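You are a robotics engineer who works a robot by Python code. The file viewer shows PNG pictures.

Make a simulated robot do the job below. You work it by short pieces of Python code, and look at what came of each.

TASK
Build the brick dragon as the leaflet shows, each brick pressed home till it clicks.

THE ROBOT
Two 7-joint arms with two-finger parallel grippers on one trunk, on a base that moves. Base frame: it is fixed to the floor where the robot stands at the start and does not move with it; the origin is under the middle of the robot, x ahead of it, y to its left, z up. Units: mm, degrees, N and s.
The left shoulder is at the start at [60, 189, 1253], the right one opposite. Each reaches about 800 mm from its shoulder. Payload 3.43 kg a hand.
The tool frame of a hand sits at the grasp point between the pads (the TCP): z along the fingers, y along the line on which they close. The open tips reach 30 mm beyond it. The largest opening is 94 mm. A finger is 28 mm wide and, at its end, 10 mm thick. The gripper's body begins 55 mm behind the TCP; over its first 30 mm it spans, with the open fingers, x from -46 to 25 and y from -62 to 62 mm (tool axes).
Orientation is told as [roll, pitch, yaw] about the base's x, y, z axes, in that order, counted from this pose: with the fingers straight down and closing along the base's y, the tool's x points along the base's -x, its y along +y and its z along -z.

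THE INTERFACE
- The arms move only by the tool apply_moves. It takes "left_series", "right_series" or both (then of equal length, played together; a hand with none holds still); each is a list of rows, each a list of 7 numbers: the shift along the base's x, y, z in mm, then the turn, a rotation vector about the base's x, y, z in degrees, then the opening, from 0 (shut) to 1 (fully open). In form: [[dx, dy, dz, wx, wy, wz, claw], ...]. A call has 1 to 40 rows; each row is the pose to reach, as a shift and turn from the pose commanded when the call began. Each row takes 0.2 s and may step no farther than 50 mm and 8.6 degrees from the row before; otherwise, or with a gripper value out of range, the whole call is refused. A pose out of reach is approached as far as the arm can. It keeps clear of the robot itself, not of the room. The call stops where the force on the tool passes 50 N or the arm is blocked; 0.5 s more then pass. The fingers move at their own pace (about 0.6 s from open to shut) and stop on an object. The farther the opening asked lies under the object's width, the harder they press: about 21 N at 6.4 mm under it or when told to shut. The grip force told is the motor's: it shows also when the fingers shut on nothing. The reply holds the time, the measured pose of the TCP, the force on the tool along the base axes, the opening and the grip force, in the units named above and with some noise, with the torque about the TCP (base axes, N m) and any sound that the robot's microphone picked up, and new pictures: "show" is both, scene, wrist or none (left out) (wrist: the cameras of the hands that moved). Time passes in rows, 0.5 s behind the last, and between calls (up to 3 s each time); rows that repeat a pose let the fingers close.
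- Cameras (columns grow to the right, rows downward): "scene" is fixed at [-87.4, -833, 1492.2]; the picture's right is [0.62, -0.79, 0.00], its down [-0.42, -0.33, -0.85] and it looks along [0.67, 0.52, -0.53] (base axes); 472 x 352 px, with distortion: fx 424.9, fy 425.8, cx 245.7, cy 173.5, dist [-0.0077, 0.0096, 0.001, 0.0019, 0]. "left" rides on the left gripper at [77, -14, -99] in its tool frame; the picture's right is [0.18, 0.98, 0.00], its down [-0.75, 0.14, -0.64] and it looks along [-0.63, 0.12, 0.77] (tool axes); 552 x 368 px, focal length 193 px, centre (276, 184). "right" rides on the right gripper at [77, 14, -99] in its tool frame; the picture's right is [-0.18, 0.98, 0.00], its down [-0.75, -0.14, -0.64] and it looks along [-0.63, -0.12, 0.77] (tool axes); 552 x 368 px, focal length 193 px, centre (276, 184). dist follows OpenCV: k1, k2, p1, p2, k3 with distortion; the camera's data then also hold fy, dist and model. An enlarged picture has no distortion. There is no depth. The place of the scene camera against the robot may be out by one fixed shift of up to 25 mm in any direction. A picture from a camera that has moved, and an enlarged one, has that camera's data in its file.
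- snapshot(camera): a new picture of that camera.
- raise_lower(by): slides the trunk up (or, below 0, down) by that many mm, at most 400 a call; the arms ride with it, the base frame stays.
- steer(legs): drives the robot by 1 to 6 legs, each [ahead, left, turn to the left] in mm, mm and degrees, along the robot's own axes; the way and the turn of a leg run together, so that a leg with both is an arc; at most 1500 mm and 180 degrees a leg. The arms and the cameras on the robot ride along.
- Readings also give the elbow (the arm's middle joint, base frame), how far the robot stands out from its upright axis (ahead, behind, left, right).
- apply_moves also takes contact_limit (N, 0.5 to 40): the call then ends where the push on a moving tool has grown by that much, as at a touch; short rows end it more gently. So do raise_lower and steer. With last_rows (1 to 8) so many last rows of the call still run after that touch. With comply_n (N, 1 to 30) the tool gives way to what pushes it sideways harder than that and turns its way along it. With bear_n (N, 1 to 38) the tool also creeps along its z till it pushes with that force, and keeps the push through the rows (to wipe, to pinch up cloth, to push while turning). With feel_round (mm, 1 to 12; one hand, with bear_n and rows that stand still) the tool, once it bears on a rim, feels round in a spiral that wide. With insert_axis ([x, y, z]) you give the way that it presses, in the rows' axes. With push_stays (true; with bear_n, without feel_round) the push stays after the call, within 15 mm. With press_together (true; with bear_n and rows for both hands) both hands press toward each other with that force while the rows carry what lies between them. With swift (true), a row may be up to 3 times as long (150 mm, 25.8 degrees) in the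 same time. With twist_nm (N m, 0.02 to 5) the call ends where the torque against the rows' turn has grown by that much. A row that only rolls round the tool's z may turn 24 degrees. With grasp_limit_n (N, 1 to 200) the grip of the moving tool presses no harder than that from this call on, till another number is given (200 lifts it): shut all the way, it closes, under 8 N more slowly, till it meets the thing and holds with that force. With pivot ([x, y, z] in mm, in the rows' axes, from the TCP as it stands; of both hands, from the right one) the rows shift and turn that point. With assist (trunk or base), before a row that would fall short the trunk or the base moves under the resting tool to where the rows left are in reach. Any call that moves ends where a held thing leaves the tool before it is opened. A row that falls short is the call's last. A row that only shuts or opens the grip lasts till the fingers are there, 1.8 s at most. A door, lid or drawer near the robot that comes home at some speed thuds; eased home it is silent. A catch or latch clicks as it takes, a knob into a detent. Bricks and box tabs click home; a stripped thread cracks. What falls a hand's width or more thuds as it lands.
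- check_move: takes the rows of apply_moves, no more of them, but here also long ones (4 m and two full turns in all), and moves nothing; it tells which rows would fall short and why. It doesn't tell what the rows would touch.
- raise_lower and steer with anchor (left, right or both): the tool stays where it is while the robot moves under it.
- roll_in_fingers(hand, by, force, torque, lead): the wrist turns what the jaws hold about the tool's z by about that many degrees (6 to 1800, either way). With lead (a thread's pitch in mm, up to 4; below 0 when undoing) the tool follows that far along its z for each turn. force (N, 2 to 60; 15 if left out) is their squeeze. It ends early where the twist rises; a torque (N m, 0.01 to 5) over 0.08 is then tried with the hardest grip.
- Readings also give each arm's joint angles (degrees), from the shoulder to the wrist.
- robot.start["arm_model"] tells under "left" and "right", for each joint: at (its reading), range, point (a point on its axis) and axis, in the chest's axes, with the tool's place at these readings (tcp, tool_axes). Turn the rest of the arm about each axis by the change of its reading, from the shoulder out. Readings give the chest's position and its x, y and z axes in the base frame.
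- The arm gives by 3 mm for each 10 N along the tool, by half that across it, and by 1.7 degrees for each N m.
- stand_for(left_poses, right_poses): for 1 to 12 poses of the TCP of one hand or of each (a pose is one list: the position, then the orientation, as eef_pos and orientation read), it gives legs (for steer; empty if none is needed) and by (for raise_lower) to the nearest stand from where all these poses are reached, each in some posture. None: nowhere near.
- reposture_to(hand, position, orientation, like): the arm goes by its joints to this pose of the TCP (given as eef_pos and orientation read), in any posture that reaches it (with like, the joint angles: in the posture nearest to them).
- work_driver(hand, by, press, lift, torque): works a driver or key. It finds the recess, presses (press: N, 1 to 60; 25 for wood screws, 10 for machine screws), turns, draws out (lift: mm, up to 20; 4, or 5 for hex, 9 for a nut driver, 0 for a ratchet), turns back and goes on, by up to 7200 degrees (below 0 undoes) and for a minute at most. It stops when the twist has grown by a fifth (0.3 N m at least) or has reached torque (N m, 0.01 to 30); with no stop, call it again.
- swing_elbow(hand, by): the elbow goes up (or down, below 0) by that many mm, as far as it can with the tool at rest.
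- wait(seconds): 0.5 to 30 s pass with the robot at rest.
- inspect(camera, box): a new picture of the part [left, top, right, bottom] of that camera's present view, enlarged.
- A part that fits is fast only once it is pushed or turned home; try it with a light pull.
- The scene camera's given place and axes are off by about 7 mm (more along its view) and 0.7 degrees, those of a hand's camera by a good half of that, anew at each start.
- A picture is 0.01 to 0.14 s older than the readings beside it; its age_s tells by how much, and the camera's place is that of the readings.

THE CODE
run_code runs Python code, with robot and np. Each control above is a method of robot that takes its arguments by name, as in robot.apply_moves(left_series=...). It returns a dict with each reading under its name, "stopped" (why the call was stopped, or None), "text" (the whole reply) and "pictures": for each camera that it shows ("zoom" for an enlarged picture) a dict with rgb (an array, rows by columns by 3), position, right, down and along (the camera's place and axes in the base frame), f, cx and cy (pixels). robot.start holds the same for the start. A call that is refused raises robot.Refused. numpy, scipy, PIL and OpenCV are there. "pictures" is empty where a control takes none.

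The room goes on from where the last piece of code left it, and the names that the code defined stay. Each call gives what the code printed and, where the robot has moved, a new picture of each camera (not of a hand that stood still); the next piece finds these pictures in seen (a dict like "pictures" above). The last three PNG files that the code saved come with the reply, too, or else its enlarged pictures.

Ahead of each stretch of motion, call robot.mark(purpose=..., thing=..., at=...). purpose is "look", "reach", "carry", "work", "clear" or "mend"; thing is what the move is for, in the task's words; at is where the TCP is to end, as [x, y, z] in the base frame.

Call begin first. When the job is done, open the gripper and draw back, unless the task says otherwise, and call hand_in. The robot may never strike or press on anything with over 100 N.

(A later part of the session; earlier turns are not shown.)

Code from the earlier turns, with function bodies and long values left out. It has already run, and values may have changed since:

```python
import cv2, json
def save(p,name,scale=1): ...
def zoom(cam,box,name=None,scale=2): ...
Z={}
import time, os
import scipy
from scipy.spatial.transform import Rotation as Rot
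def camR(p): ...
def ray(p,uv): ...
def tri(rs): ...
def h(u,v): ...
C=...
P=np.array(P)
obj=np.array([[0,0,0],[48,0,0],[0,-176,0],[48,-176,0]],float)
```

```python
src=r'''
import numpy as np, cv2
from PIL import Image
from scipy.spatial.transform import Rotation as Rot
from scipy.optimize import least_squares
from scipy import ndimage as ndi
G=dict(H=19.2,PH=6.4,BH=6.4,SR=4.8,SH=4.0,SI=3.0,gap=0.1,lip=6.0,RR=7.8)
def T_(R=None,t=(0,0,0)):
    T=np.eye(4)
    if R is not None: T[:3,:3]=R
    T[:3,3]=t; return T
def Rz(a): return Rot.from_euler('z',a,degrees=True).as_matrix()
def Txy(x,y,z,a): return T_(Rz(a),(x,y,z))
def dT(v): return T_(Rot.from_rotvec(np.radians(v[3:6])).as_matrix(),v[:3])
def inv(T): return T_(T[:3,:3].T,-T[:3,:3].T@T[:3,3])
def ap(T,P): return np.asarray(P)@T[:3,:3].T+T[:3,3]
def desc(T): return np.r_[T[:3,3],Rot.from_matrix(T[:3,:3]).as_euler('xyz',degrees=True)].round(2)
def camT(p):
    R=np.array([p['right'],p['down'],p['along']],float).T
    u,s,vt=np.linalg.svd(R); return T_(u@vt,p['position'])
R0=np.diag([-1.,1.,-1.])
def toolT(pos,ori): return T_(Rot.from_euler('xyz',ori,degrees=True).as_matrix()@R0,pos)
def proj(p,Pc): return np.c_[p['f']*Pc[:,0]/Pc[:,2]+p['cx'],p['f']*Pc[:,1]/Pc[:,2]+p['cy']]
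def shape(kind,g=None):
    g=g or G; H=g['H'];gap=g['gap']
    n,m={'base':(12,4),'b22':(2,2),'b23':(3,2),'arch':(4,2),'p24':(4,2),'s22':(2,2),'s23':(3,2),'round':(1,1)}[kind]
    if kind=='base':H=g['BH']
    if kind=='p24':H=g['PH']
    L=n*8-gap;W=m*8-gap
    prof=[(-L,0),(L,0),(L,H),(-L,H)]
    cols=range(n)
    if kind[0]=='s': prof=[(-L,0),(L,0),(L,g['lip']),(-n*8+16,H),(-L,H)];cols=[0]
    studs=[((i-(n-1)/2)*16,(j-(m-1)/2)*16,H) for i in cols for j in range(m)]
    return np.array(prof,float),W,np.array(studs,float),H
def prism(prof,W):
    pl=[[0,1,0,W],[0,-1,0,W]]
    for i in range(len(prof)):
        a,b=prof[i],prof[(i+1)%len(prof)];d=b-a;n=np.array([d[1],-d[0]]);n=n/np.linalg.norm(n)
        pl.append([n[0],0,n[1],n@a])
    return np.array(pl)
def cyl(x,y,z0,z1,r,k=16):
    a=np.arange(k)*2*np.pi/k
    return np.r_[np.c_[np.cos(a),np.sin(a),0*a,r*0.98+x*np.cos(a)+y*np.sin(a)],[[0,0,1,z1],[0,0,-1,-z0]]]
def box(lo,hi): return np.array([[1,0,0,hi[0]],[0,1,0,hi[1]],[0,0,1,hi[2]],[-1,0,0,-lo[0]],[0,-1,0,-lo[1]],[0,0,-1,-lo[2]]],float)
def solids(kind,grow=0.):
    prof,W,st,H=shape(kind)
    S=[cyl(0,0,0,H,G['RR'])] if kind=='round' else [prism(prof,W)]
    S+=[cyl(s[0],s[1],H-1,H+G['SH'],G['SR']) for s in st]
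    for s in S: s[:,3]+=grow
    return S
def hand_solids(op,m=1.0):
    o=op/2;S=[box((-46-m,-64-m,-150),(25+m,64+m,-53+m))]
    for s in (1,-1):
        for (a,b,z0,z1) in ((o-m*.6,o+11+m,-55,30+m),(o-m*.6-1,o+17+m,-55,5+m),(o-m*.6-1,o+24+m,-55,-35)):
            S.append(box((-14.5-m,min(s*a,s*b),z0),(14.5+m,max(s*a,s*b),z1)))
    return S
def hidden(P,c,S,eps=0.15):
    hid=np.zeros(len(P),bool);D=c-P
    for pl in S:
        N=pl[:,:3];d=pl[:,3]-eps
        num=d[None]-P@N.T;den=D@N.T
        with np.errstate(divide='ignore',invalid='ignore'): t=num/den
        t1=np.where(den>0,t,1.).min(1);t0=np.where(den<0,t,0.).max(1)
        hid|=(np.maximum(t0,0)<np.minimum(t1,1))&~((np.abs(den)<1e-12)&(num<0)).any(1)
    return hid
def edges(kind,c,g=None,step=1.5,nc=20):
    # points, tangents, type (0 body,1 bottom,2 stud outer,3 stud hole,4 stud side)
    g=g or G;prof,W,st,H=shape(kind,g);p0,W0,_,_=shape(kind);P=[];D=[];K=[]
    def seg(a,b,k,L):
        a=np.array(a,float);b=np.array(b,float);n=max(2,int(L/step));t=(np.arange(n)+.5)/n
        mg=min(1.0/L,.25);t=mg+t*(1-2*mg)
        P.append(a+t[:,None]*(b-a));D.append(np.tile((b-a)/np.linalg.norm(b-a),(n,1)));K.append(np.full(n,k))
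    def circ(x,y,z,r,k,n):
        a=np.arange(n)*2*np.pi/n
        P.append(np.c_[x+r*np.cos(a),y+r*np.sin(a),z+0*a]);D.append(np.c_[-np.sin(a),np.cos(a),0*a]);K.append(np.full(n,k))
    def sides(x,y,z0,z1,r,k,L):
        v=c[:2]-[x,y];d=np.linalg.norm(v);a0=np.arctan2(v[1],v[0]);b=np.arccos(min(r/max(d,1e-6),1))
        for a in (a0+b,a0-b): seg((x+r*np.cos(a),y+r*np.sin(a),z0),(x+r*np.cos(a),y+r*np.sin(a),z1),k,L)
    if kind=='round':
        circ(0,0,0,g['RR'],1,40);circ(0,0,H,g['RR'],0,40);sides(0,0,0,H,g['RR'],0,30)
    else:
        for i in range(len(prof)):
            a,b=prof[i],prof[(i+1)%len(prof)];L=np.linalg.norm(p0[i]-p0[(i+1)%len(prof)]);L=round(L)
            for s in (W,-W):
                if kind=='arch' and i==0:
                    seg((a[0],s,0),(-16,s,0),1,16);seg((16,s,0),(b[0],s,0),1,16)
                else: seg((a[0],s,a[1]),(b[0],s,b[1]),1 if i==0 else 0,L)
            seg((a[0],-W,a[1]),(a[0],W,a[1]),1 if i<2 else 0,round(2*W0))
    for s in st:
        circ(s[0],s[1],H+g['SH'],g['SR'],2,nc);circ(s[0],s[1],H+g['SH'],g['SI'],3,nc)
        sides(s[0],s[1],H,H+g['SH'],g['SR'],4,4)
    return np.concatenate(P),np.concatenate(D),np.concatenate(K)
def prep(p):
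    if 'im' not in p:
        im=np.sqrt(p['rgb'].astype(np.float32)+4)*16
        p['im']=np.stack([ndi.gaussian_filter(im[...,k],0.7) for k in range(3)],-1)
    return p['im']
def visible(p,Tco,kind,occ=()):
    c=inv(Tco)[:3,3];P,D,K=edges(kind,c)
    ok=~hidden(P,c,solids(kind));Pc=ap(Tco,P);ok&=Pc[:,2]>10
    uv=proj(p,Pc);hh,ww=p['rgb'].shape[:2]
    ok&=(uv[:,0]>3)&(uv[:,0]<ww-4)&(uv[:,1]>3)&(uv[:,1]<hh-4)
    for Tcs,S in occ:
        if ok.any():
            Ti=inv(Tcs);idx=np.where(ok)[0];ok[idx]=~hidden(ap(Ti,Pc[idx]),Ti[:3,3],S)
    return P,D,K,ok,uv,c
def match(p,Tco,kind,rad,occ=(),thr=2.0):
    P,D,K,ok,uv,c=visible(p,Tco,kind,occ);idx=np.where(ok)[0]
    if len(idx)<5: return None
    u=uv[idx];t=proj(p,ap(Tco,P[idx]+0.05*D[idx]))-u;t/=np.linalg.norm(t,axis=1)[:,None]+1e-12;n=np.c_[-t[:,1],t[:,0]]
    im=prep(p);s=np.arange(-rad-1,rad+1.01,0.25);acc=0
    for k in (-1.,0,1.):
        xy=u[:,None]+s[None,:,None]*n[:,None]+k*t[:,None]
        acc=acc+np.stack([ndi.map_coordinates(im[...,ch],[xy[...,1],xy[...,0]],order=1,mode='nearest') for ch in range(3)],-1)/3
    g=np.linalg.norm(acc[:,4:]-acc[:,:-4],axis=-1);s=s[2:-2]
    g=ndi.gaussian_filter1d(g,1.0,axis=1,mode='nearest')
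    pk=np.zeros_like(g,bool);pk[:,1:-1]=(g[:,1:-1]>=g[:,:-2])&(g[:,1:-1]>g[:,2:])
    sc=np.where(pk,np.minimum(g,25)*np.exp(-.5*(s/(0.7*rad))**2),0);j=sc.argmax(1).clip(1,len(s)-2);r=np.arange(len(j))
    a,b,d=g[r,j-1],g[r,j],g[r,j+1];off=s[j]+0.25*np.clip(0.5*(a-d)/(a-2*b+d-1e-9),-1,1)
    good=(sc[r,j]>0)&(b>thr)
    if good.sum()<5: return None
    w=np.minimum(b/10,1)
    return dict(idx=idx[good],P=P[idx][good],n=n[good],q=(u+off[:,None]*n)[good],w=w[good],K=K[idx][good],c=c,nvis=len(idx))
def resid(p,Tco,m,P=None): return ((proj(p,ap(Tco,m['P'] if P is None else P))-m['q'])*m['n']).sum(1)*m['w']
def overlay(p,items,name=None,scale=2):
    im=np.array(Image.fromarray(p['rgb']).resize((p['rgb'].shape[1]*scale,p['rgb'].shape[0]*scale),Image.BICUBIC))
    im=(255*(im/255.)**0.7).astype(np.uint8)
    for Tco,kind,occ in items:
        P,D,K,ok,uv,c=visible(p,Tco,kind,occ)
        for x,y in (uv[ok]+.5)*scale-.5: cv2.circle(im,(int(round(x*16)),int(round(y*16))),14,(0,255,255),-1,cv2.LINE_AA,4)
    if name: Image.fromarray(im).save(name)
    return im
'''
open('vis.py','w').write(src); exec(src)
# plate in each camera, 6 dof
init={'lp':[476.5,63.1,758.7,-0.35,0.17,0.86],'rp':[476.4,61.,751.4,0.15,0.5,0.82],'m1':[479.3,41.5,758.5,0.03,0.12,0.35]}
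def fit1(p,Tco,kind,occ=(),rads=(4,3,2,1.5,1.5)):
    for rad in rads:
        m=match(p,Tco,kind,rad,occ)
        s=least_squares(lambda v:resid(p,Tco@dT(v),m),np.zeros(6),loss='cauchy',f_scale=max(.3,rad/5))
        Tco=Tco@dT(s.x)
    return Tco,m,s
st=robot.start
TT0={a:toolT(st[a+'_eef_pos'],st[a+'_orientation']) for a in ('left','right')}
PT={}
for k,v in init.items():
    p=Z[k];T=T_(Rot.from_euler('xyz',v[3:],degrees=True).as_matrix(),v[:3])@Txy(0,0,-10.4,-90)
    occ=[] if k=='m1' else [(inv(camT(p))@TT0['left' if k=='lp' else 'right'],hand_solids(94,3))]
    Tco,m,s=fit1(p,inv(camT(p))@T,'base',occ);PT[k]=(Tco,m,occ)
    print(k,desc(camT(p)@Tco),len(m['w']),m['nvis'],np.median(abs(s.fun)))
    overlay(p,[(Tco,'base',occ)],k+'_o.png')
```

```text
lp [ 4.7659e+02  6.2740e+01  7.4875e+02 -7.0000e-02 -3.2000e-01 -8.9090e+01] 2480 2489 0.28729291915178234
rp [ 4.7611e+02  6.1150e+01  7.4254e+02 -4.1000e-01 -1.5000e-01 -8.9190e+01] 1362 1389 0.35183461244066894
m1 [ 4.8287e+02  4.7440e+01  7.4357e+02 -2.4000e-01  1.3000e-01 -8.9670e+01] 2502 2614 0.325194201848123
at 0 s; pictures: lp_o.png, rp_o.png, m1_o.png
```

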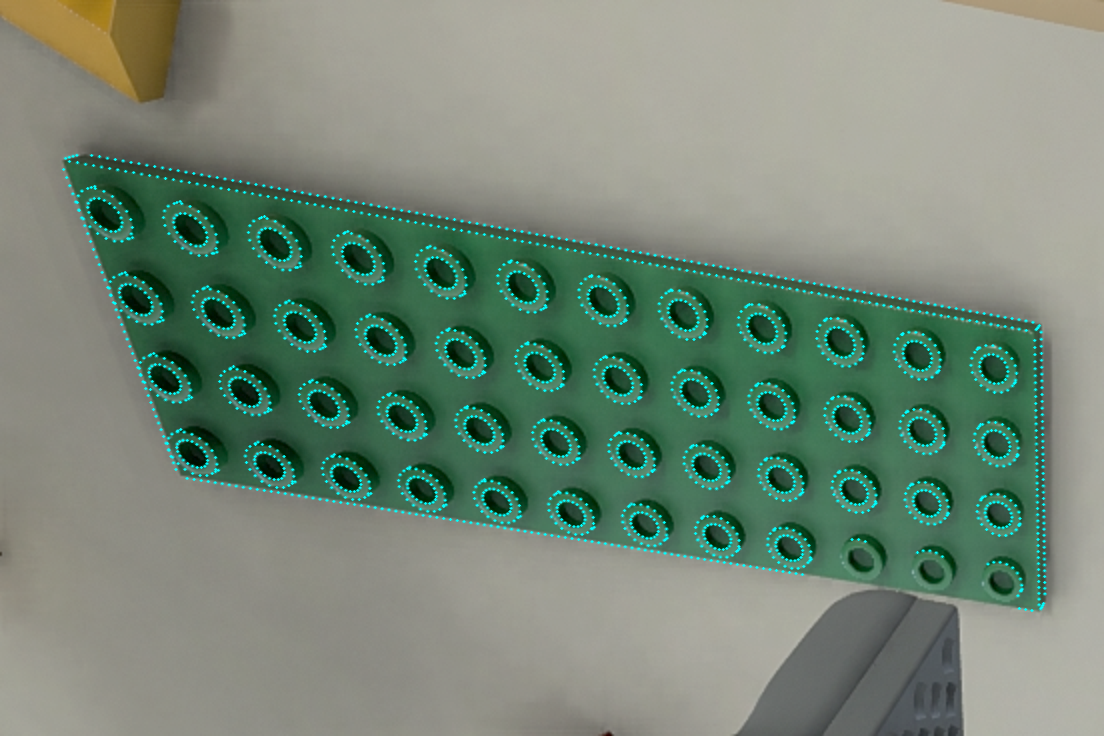

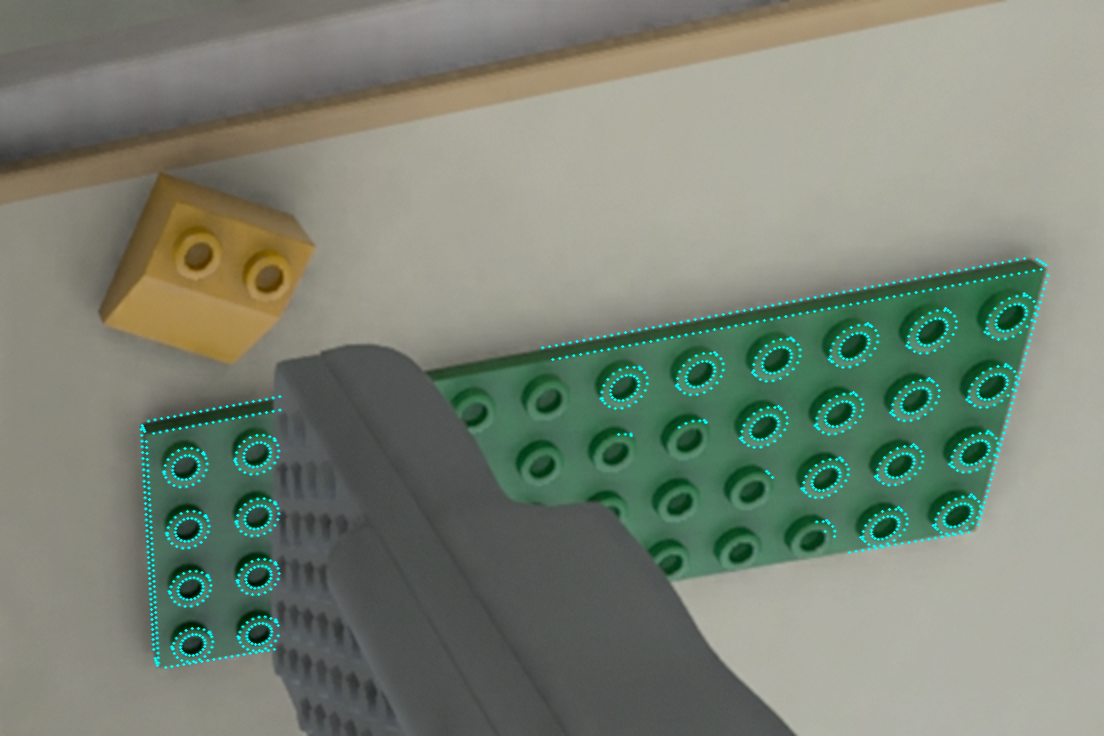

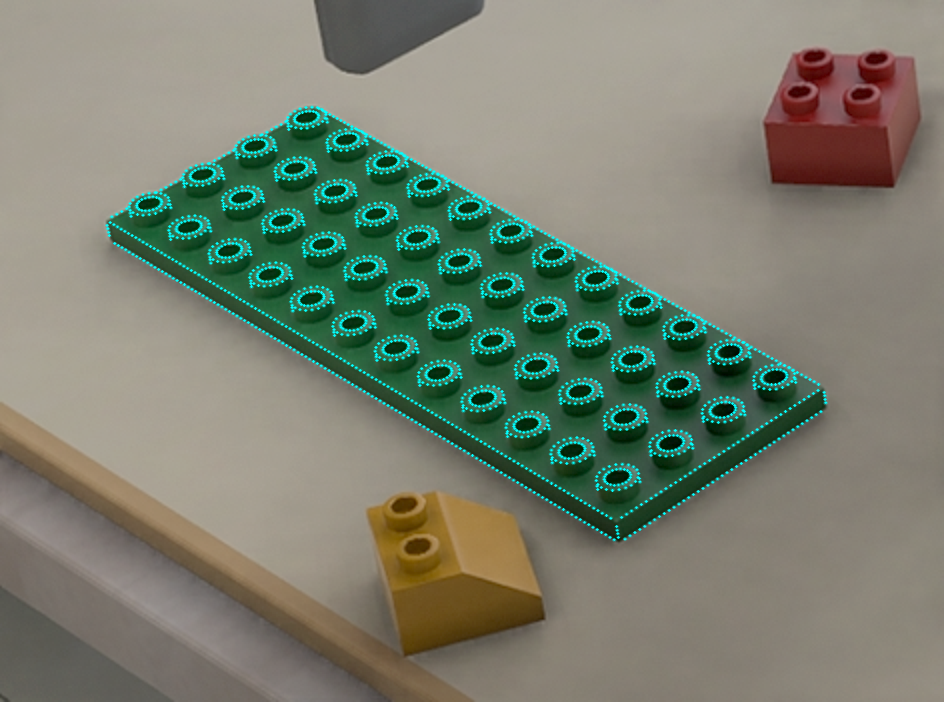

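```python
np.set_printoptions(suppress=True,linewidth=160)
def onplane(p,uv,z):
    o,d=ray(p,uv); return o+d*(z-o[2])/d[2]
zs=743.57
clk={'SA':('s22','m1',[(404,505),(418,547)],(500,560)),
'R1':('b22','m1',[(813,58),(876,60),(799,93),(862,95)],None),
'R2':('b22','m2',[(174,177),(218,189),(136,200),(180,213)],None),
'O':('b23','m2',[(478,104),(565,130),(443,128),(530,154)],None),
'P':('p24','m2',[(399,336),(531,387),(359,361),(491,414)],None),
'R3':('b22','m2',[(816,315),(873,306),(831,345),(888,336)],None),
'SB':('s22','m3',[(518,212),(568,193)],(590,260)),
'R4':('b22','m3',[(250,391),(299,414),(206,421),(255,444)],None),
'A':('arch','m3',[(613,396),(779,342),(644,428),(812,372)],None),
'H1':('round','m4',[(188,133)],None),'H2':('round','m4',[(737,464)],None),
'X1':('s22','m4',[(279,348),(331,312)],(370,400)),
'SH':('s23','m5',[(265,439),(272,468)],(180,490))}
KIND={k:v[0] for k,v in clk.items()};KIND['base']='base'
S0={'base':camT(Z['m1'])@PT['m1'][0]}
for k,(kind,zi,pts,lo) in clk.items():
    H=shape(kind)[3];W=np.array([onplane(Z[zi],h(*q),zs+H+4) for q in pts]);c=W.mean(0)
    if kind=='round':a=0
    elif lo is None: d=W[1]-W[0]+W[3]-W[2];a=np.degrees(np.arctan2(d[1],d[0]))
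    else:
        d=W[1]-W[0];n=np.array([d[1],-d[0],0]);n/=np.linalg.norm(n)
        if n@(onplane(Z[zi],h(*lo),zs+H)-c)<0:n=-n
        a=np.degrees(np.arctan2(n[1],n[0]));c=c+n*(8 if kind=='s22' else 16)
    S0[k]=Txy(c[0],c[1],zs,a)
ZI={k:v[1] for k,v in clk.items()};ZI['base']='m1'
names=list(S0);gk=['H','PH','BH','SR','SH','SI','gap','lip','RR']
for rad in (5,4,3,2,1.5,1.5):
    M={k:match(Z[ZI[k]],inv(camT(Z[ZI[k]]))@S0[k],KIND[k],rad) for k in names}
    def f(v):
        g=dict(G);g.update({a:G[a]+b for a,b in zip(gk,v[:9])});out=[v[:9]*.3]
        for i,k in enumerate(names):
            w=v[9+3*i:12+3*i];m=M[k];p=Z[ZI[k]];T=S0[k]@Txy(w[0],w[1],0,w[2])
            out+= [resid(p,inv(camT(p))@T,m,edges(KIND[k],m['c'],g)[0][m['idx']]),w*.01]
        return np.concatenate(out)
    s=least_squares(f,np.zeros(9+3*len(names)),loss='cauchy',f_scale=max(.3,rad/5),max_nfev=8)
    G.update({a:G[a]+b for a,b in zip(gk,s.x[:9])})
    for i,k in enumerate(names): w=s.x[9+3*i:12+3*i];S0[k]=S0[k]@Txy(w[0],w[1],0,w[2])
    print(rad,{a:round(float(b),2) for a,b in G.items()},np.median(abs(s.fun)))
for k in names: print(k,desc(S0[k]))
for zi in ['m2','m3','m4']:
    overlay(Z[zi],[(inv(camT(Z[zi]))@S0[k],KIND[k],()) for k in names if ZI[k]==zi],zi+'_o.png')
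```

```text
5 {'H': 18.95, 'PH': 6.02, 'BH': 6.26, 'SR': 4.49, 'SH': 4.29, 'SI': 2.72, 'gap': 0.25, 'lip': 6.67, 'RR': 7.56} 0.24328026006803097
4 {'H': 18.95, 'PH': 6.02, 'BH': 6.24, 'SR': 4.5, 'SH': 4.32, 'SI': 2.71, 'gap': 0.24, 'lip': 6.67, 'RR': 7.55} 0.2256659004807693
3 {'H': 18.94, 'PH': 6.02, 'BH': 6.23, 'SR': 4.56, 'SH': 4.35, 'SI': 2.71, 'gap': 0.24, 'lip': 6.67, 'RR': 7.56} 0.20409704064887935
2 {'H': 18.93, 'PH': 6.04, 'BH': 6.21, 'SR': 4.62, 'SH': 4.38, 'SI': 2.71, 'gap': 0.23, 'lip': 6.68, 'RR': 7.54} 0.17552426396938808
1.5 {'H': 18.93, 'PH': 6.05, 'BH': 6.2, 'SR': 4.65, 'SH': 4.39, 'SI': 2.71, 'gap': 0.22, 'lip': 6.69, 'RR': 7.55} 0.16583251385701434
1.5 {'H': 18.93, 'PH': 6.05, 'BH': 6.2, 'SR': 4.65, 'SH': 4.39, 'SI': 2.71, 'gap': 0.23, 'lip': 6.69, 'RR': 7.53} 0.16518309577063897
base [482.82  47.16 743.57  -0.24   0.13 -89.66]
SA [416.83 -35.4  743.57   0.     0.   -27.88]
R1 [591.4   27.75 743.57   0.     0.   -55.49]
R2 [678.07 209.85 743.57   0.     0.   -81.48]
O [761.76 164.22 743.57   0.     0.   -82.  ]
P [672.07  94.41 743.57   0.     0.   -85.41]
R3 [744.55   9.08 743.57   0.     0.   -32.76]
SB [ 769.85 -127.81  743.57    0.      0.   -105.68]
R4 [ 652.54 -125.06  743.57    0.      0.    -90.34]
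A [ 733.88 -205.88  743.57    0.      0.    -22.38]
H1 [ 542.63 -109.86  743.57    0.      0.    -15.88]
H2 [ 533.54 -285.73  743.57    0.      0.      1.19]
X1 [ 508.35 -189.56  743.57    0.      0.    -91.12]
SH [438.41 285.97 743.57   0.     0.   153.29]
at 0 s; pictures: m2_o.png, m3_o.png, m4_o.png
```

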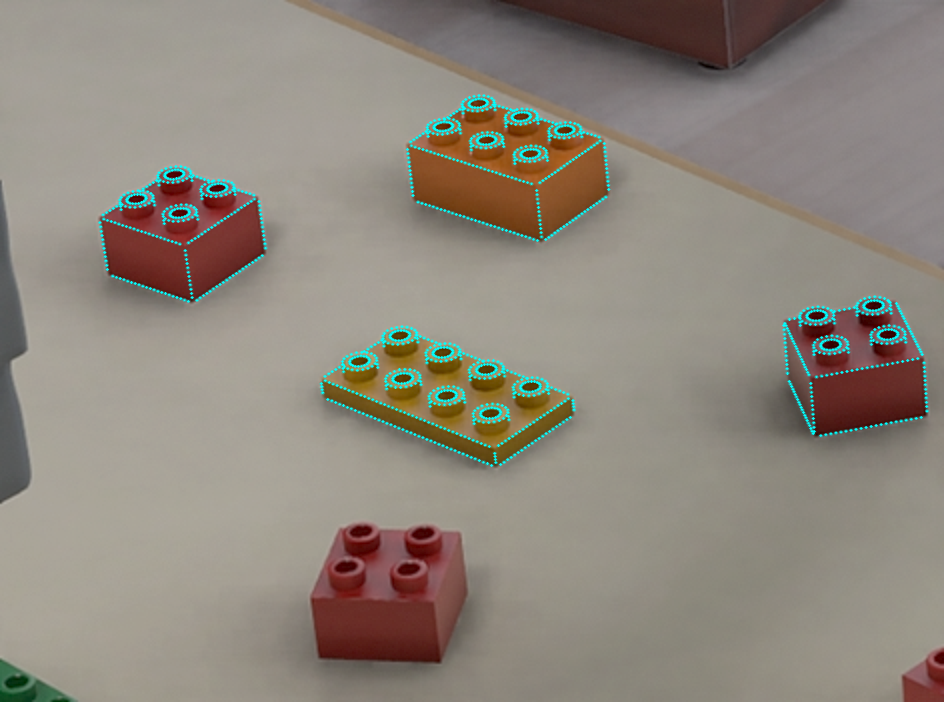

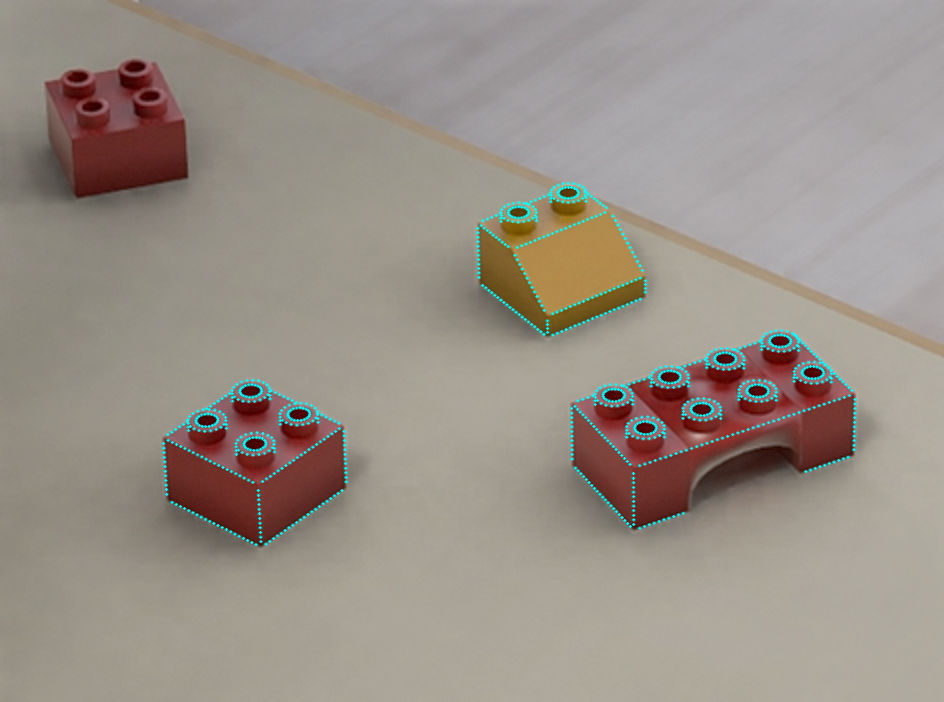

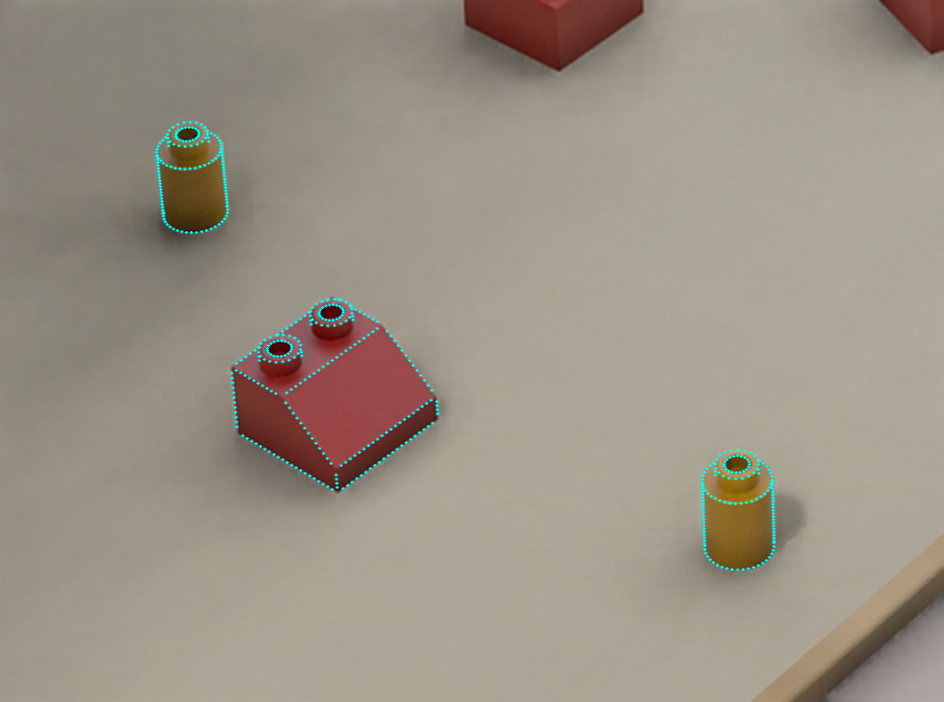

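```python
corr=Txy(476.4,62,745,-89.15)@inv(Txy(482.82,47.16,743.57,-89.66))
B={k:corr@v for k,v in S0.items()}
for k in B: print(k,desc(B[k]))
print('lantern corner',ap(corr,[onplane(Z['m2'],h(730,68),zs)]))
sc=robot.start['pictures']['scene']
for nm,uv in dict(lanL=(157,140),lanF=(188,150),lanR=(212,135),mat1=(33,184),mat2=(201,291),mat3=(297,207),leafL=(300,223),shirt=(291,305),shirt2=(328,258)).items(): print(nm,ap(corr,[onplane(sc,uv,zs)]).round())
zt=780
RP=[[585,42,zt,0,0,35],[738,24,zt,0,0,58],[764,-113,zt,0,0,-105],[647,-110,zt,0,0,90],[728,-191,zt,0,0,-22],[537,-95,zt,0,0,0],[528,-271,zt,0,0,0],[411,-21,zt,0,0,-27],[476,126,zt,0,0,91],[476,142,zt+70,0,0,91],[476,38,zt+140,0,0,0]]
LP=[[672,224,zt,0,0,99],[755,178,zt,0,0,98],[666,109,zt-5,0,0,95],[432,300,zt,0,0,-26],[476,126,zt,0,0,91],[476,22,zt+120,0,0,91]]
print(robot.stand_for(right_poses=RP)['text'])
print(robot.stand_for(left_poses=LP)['text'])
print(robot.stand_for(left_poses=LP,right_poses=RP)['text'])
```

```text
base [476.4   62.   745.    -0.24   0.13 -89.15]
SA [411.15 -21.14 745.     0.     0.   -27.37]
R1 [585.15  43.56 745.     0.     0.   -54.98]
R2 [670.2  226.42 745.     0.     0.   -80.97]
O [754.28 181.54 745.     0.     0.   -81.49]
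P [665.22 110.93 745.     0.     0.   -84.9 ]
R3 [738.46  26.25 745.     0.     0.   -32.25]
SB [ 764.97 -110.41  745.      0.      0.   -105.17]
R4 [ 647.65 -108.7   745.      0.      0.    -89.83]
A [ 729.7  -188.8   745.      0.      0.    -21.87]
H1 [537.6  -94.48 745.     0.     0.   -15.37]
H2 [ 530.08 -270.43  745.      0.      0.      1.7 ]
X1 [ 504.03 -174.48  745.      0.      0.    -90.61]
SH [429.86 300.4  745.     0.     0.   153.8 ]
lantern corner [[850.28461302 187.11290657 745.        ]]
lanL [[834. 343. 745.]]
lanF [[851. 194. 745.]]
lanR [[996. 207. 745.]]
mat1 [[381. 421. 745.]]
mat2 [[ 389. -313.  745.]]
mat3 [[ 803. -309.  745.]]
leafL [[ 745. -357.  745.]]
shirt [[ 485. -498.  745.]]
shirt2 [[ 669. -488.  745.]]
legs: [[150.0, 0.0, 0.0], [0.0, 0.0, 30.0]]
by: -100.0
legs: [[225.0, 0.0, 0.0]]
by: -200.0
legs: None
by: None
at 0 s; pictures: scene
```

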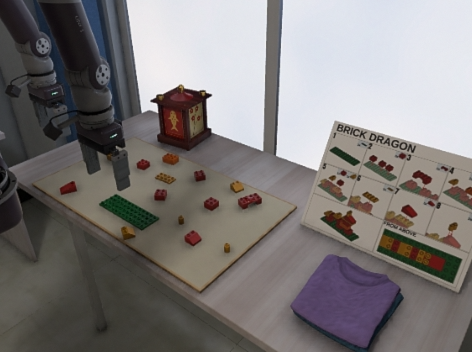

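```python
def row_abs(T0,T,claw):
    return list(T[:3,3]-T0[:3,3])+list(np.degrees(Rot.from_matrix(T[:3,:3]@T0[:3,:3].T).as_rotvec()))+[claw]
def chk(arm,poses,bx,by,bz):
    out=[]
    for q in poses:
        p0=TT0[arm][:3,3]
        rows=[[q[0]-bx-p0[0],q[1]-by-p0[1],q[2]-bz-p0[2],0,0,q[5],0.6]]
        r=robot.check_move(**{arm+'_series':rows}); out.append(r['text'])
    return out
for t in chk('right',RP,190,0,-100): print(t,'\n')
for t in chk('left',LP,190,0,-100): print(t,'\n')
z=zoom('scene',[0,90,200,352],'robot.png')
z=zoom('right',[150,0,552,130],'rtop.png')
```

```text
every row is in reach 

every row is in reach 

every row is in reach 

every row is in reach 

every row is in reach 

every row is in reach 

every row is in reach 

every row is in reach 

every row is in reach 

every row is in reach 

every row is in reach 

every row is in reach 

every row is in reach 

every row is in reach 

every row is in reach 

every row is in reach 

every row is in reach
at 0 s; pictures: scene, robot.png, rtop.png
```

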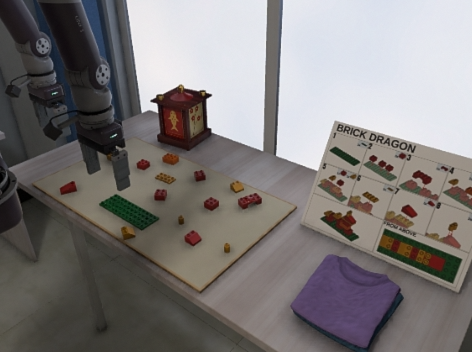

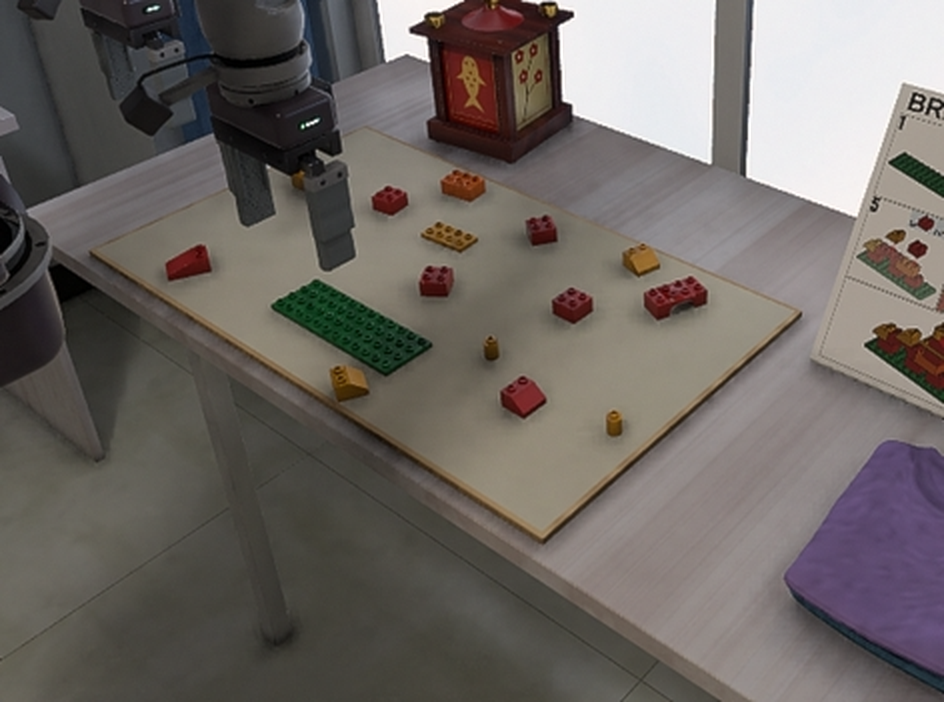

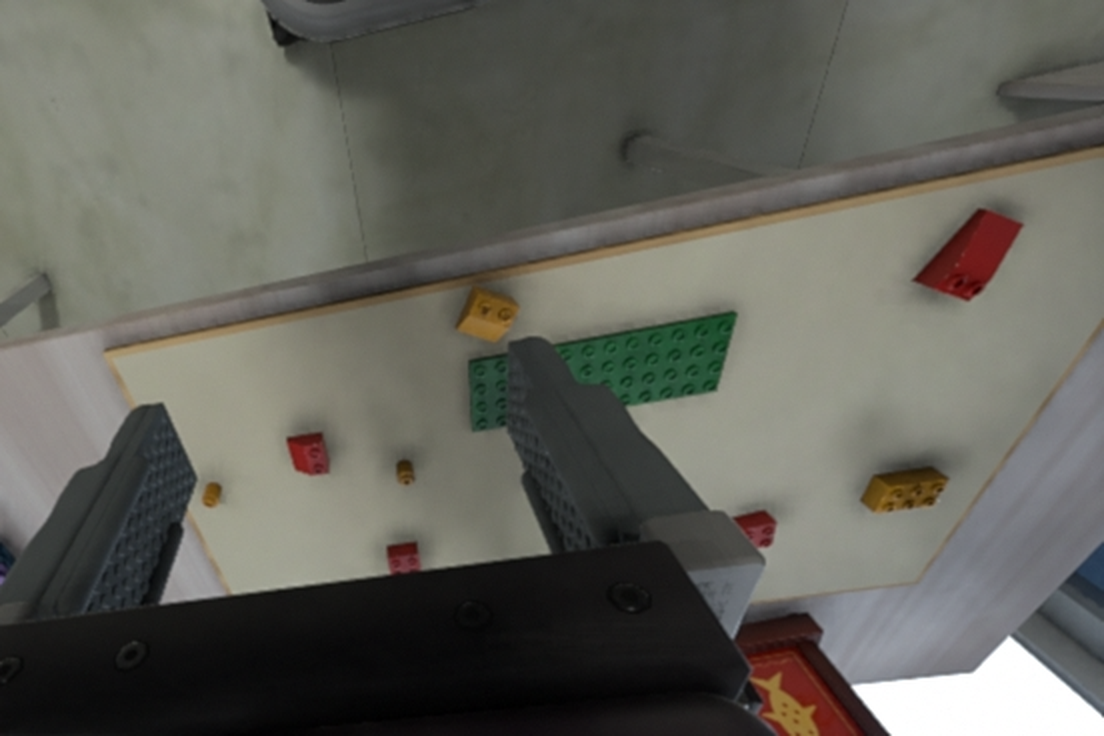

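```python
o,d=ray(sc,(22,200))
t=-(o[:2]@d[:2])/(d[:2]@d[:2]); print('body tangent',o+t*d,np.linalg.norm((o+t*d)[:2]))
o,d=ray(sc,(22,222))
t=-(o[:2]@d[:2])/(d[:2]@d[:2]); print('body tangent',o+t*d,np.linalg.norm((o+t*d)[:2]))
print('leg',onplane(z,h(637,150),0),onplane(sc,(102,330),0))
for zz in (0,100,200,300): print('base front',onplane(z,h(330,42),zz),onplane(z,h(470,8),zz))
print('table edge',onplane(z,h(500,222),735),onplane(z,h(1000,126),735))
for bx,bz in ((160,-100),(175,-100),(175,-60),(175,-130),(190,-60),(190,-140)):
    print(bx,bz,[i for i,t in enumerate(chk('right',RP,bx,0,bz)) if 'every' not in t],[i for i,t in enumerate(chk('left',LP,bx,0,bz)) if 'every' not in t])
print(robot.stand_for(right_poses=[RP[2],RP[4]])['text'])
print(robot.stand_for(left_poses=[LP[1]])['text'])
```

```text
body tangent [ 180.16557849  -62.57042683 1004.31164701] 190.72150897823812
body tangent [168.99598442 -55.74751115 952.84467162] 177.95344264491297
leg [467.30871117 390.73302888   0.        ] [458.04957645 355.45601499   0.        ]
base front [ 225.67712366 -116.37929344    0.        ] [226.59822068 105.67337169   0.        ]
base front [ 228.30886408 -114.48631545  100.        ] [229.14840479  87.90523182 100.        ]
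base front [ 230.94060451 -112.59333746  200.        ] [231.6985889   70.13709195 200.        ]
base front [ 233.57234493 -110.70035946  300.        ] [234.248773    52.36895208 300.        ]
table edge [354.74362466  -9.01484224 735.        ] [357.01213491 288.92402132 735.        ]
160 -100 [] []
175 -100 [] []
175 -60 [] []
175 -130 [] []
190 -60 [] []
190 -140 [7] []
legs: [[300.0, 0.0, 0.0]]
by: -100.0
legs: [[300.0, 0.0, 0.0]]
by: 0.0
at 0 s; pictures: scene
```

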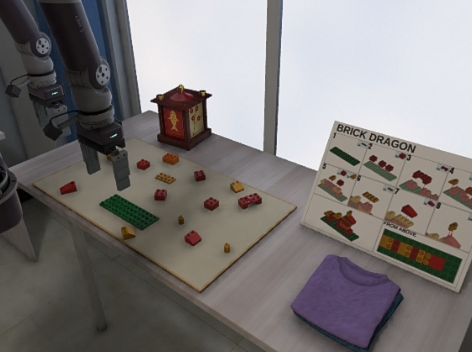

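```python
r=robot.snapshot(camera='right'); print(r.keys()); print(r['text'])
for i in range(3):
    r=robot.snapshot(camera='right'); p=r['pictures']['right']; print(p['position'],p['along'],r.get('right_eef_pos'))
# edge bias against gamma
def mkprep(gam):
    def prep(p):
        if p.get('gam')!=gam:
            im=255*((p['rgb'].astype(np.float32)+1)/256)**gam*(0.45**(1-gam))
            p['im']=np.stack([ndi.gaussian_filter(im[...,k],0.7) for k in range(3)],-1);p['gam']=gam
        return p['im']
    return prep
for gam in (1.0,1.5,2.2):
    prep=mkprep(gam)
    for rad in (2,1.5):
        M={k:match(Z[ZI[k]],inv(camT(Z[ZI[k]]))@S0[k],KIND[k],rad) for k in names}
        s=least_squares(f,np.zeros(9+3*len(names)),loss='cauchy',f_scale=.3,max_nfev=8)
        G.update({a:G[a]+b for a,b in zip(gk,s.x[:9])})
        for i,k in enumerate(names): w=s.x[9+3*i:12+3*i];S0[k]=S0[k]@Txy(w[0],w[1],0,w[2])
    print(gam,{a:round(float(b),2) for a,b in G.items()},np.median(abs(s.fun)))
Z['lf1']=zoom('left',[130,110,268,202],'lf1.png')
Z['lf2']=zoom('left',[290,135,428,227],'lf2.png')
```

```text
dict_keys(['stopped', 'text', 'taken', 'pictures'])
taken
[ 255.4  -95.  1129.4] [ 0.6303 -0.1176 -0.7674] None
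[ 255.4  -95.  1129.4] [ 0.6303 -0.1176 -0.7674] None
[ 255.4  -95.  1129.4] [ 0.6303 -0.1176 -0.7674] None
1.0 {'H': 19.01, 'PH': 6.17, 'BH': 6.25, 'SR': 4.64, 'SH': 4.38, 'SI': 2.77, 'gap': 0.2, 'lip': 6.79, 'RR': 7.58} 0.1699333735152585
1.5 {'H': 19.07, 'PH': 6.27, 'BH': 6.32, 'SR': 4.62, 'SH': 4.36, 'SI': 2.82, 'gap': 0.18, 'lip': 6.88, 'RR': 7.62} 0.17466543937013554
2.2 {'H': 19.14, 'PH': 6.36, 'BH': 6.42, 'SR': 4.6, 'SH': 4.33, 'SI': 2.87, 'gap': 0.16, 'lip': 6.97, 'RR': 7.66} 0.1762682704692699
at 0 s; pictures: lf1.png, lf2.png
```

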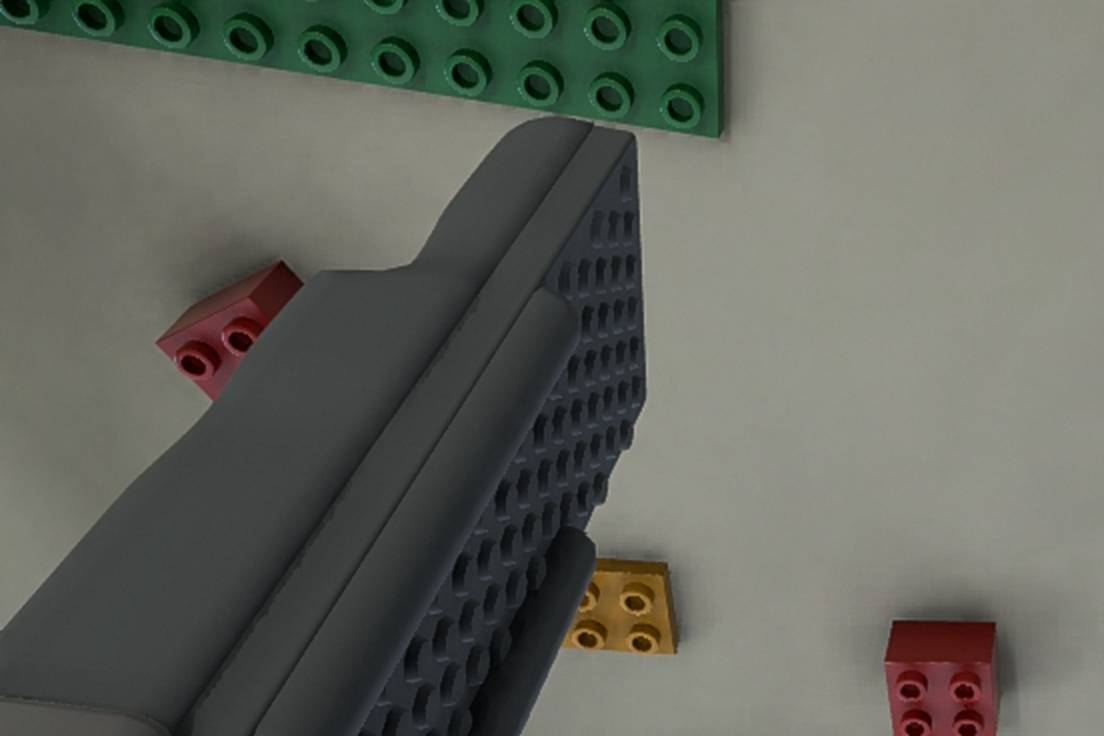

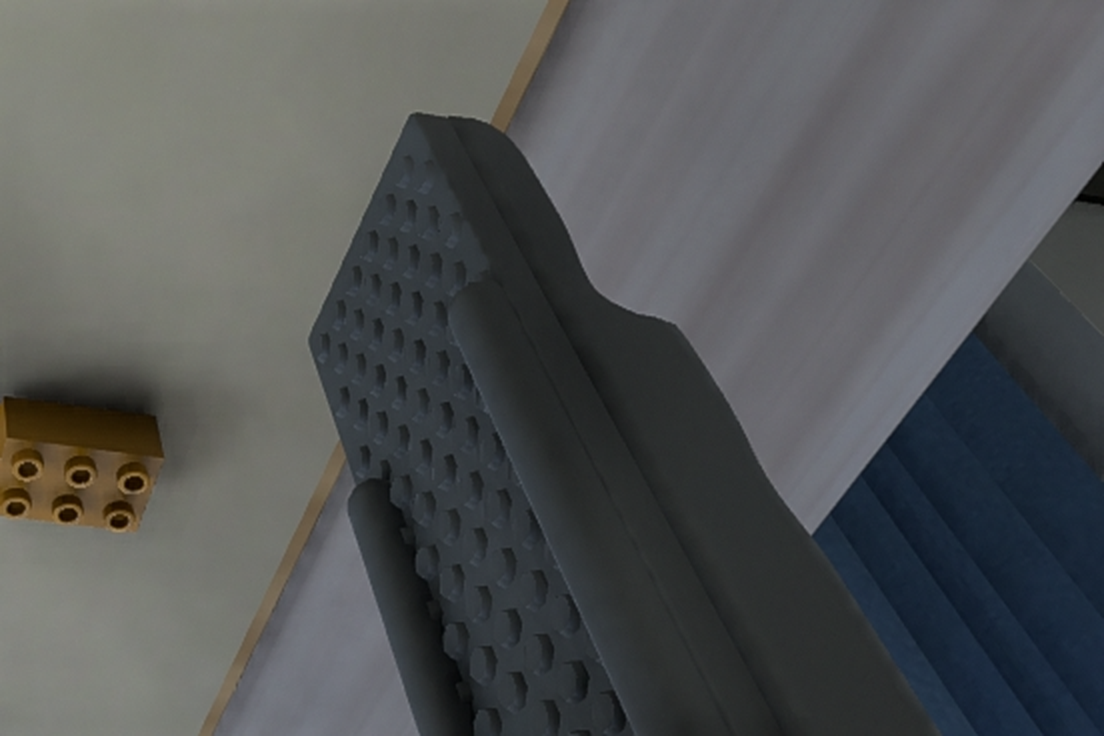

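```python
G.update(H=19.2,PH=6.4,BH=6.4,SR=4.62,SH=4.4,SI=2.87,gap=0.15,lip=7.0,RR=7.68)
Z['rf1']=zoom('right',[135,135,273,227],'rf1.png')
Z['rf2']=zoom('right',[284,110,422,202],'rf2.png')
Z['sf']=zoom('scene',[70,140,149,199],'sf.png')
```

```text
at 0 s; pictures: rf1.png, rf2.png, sf.png
```

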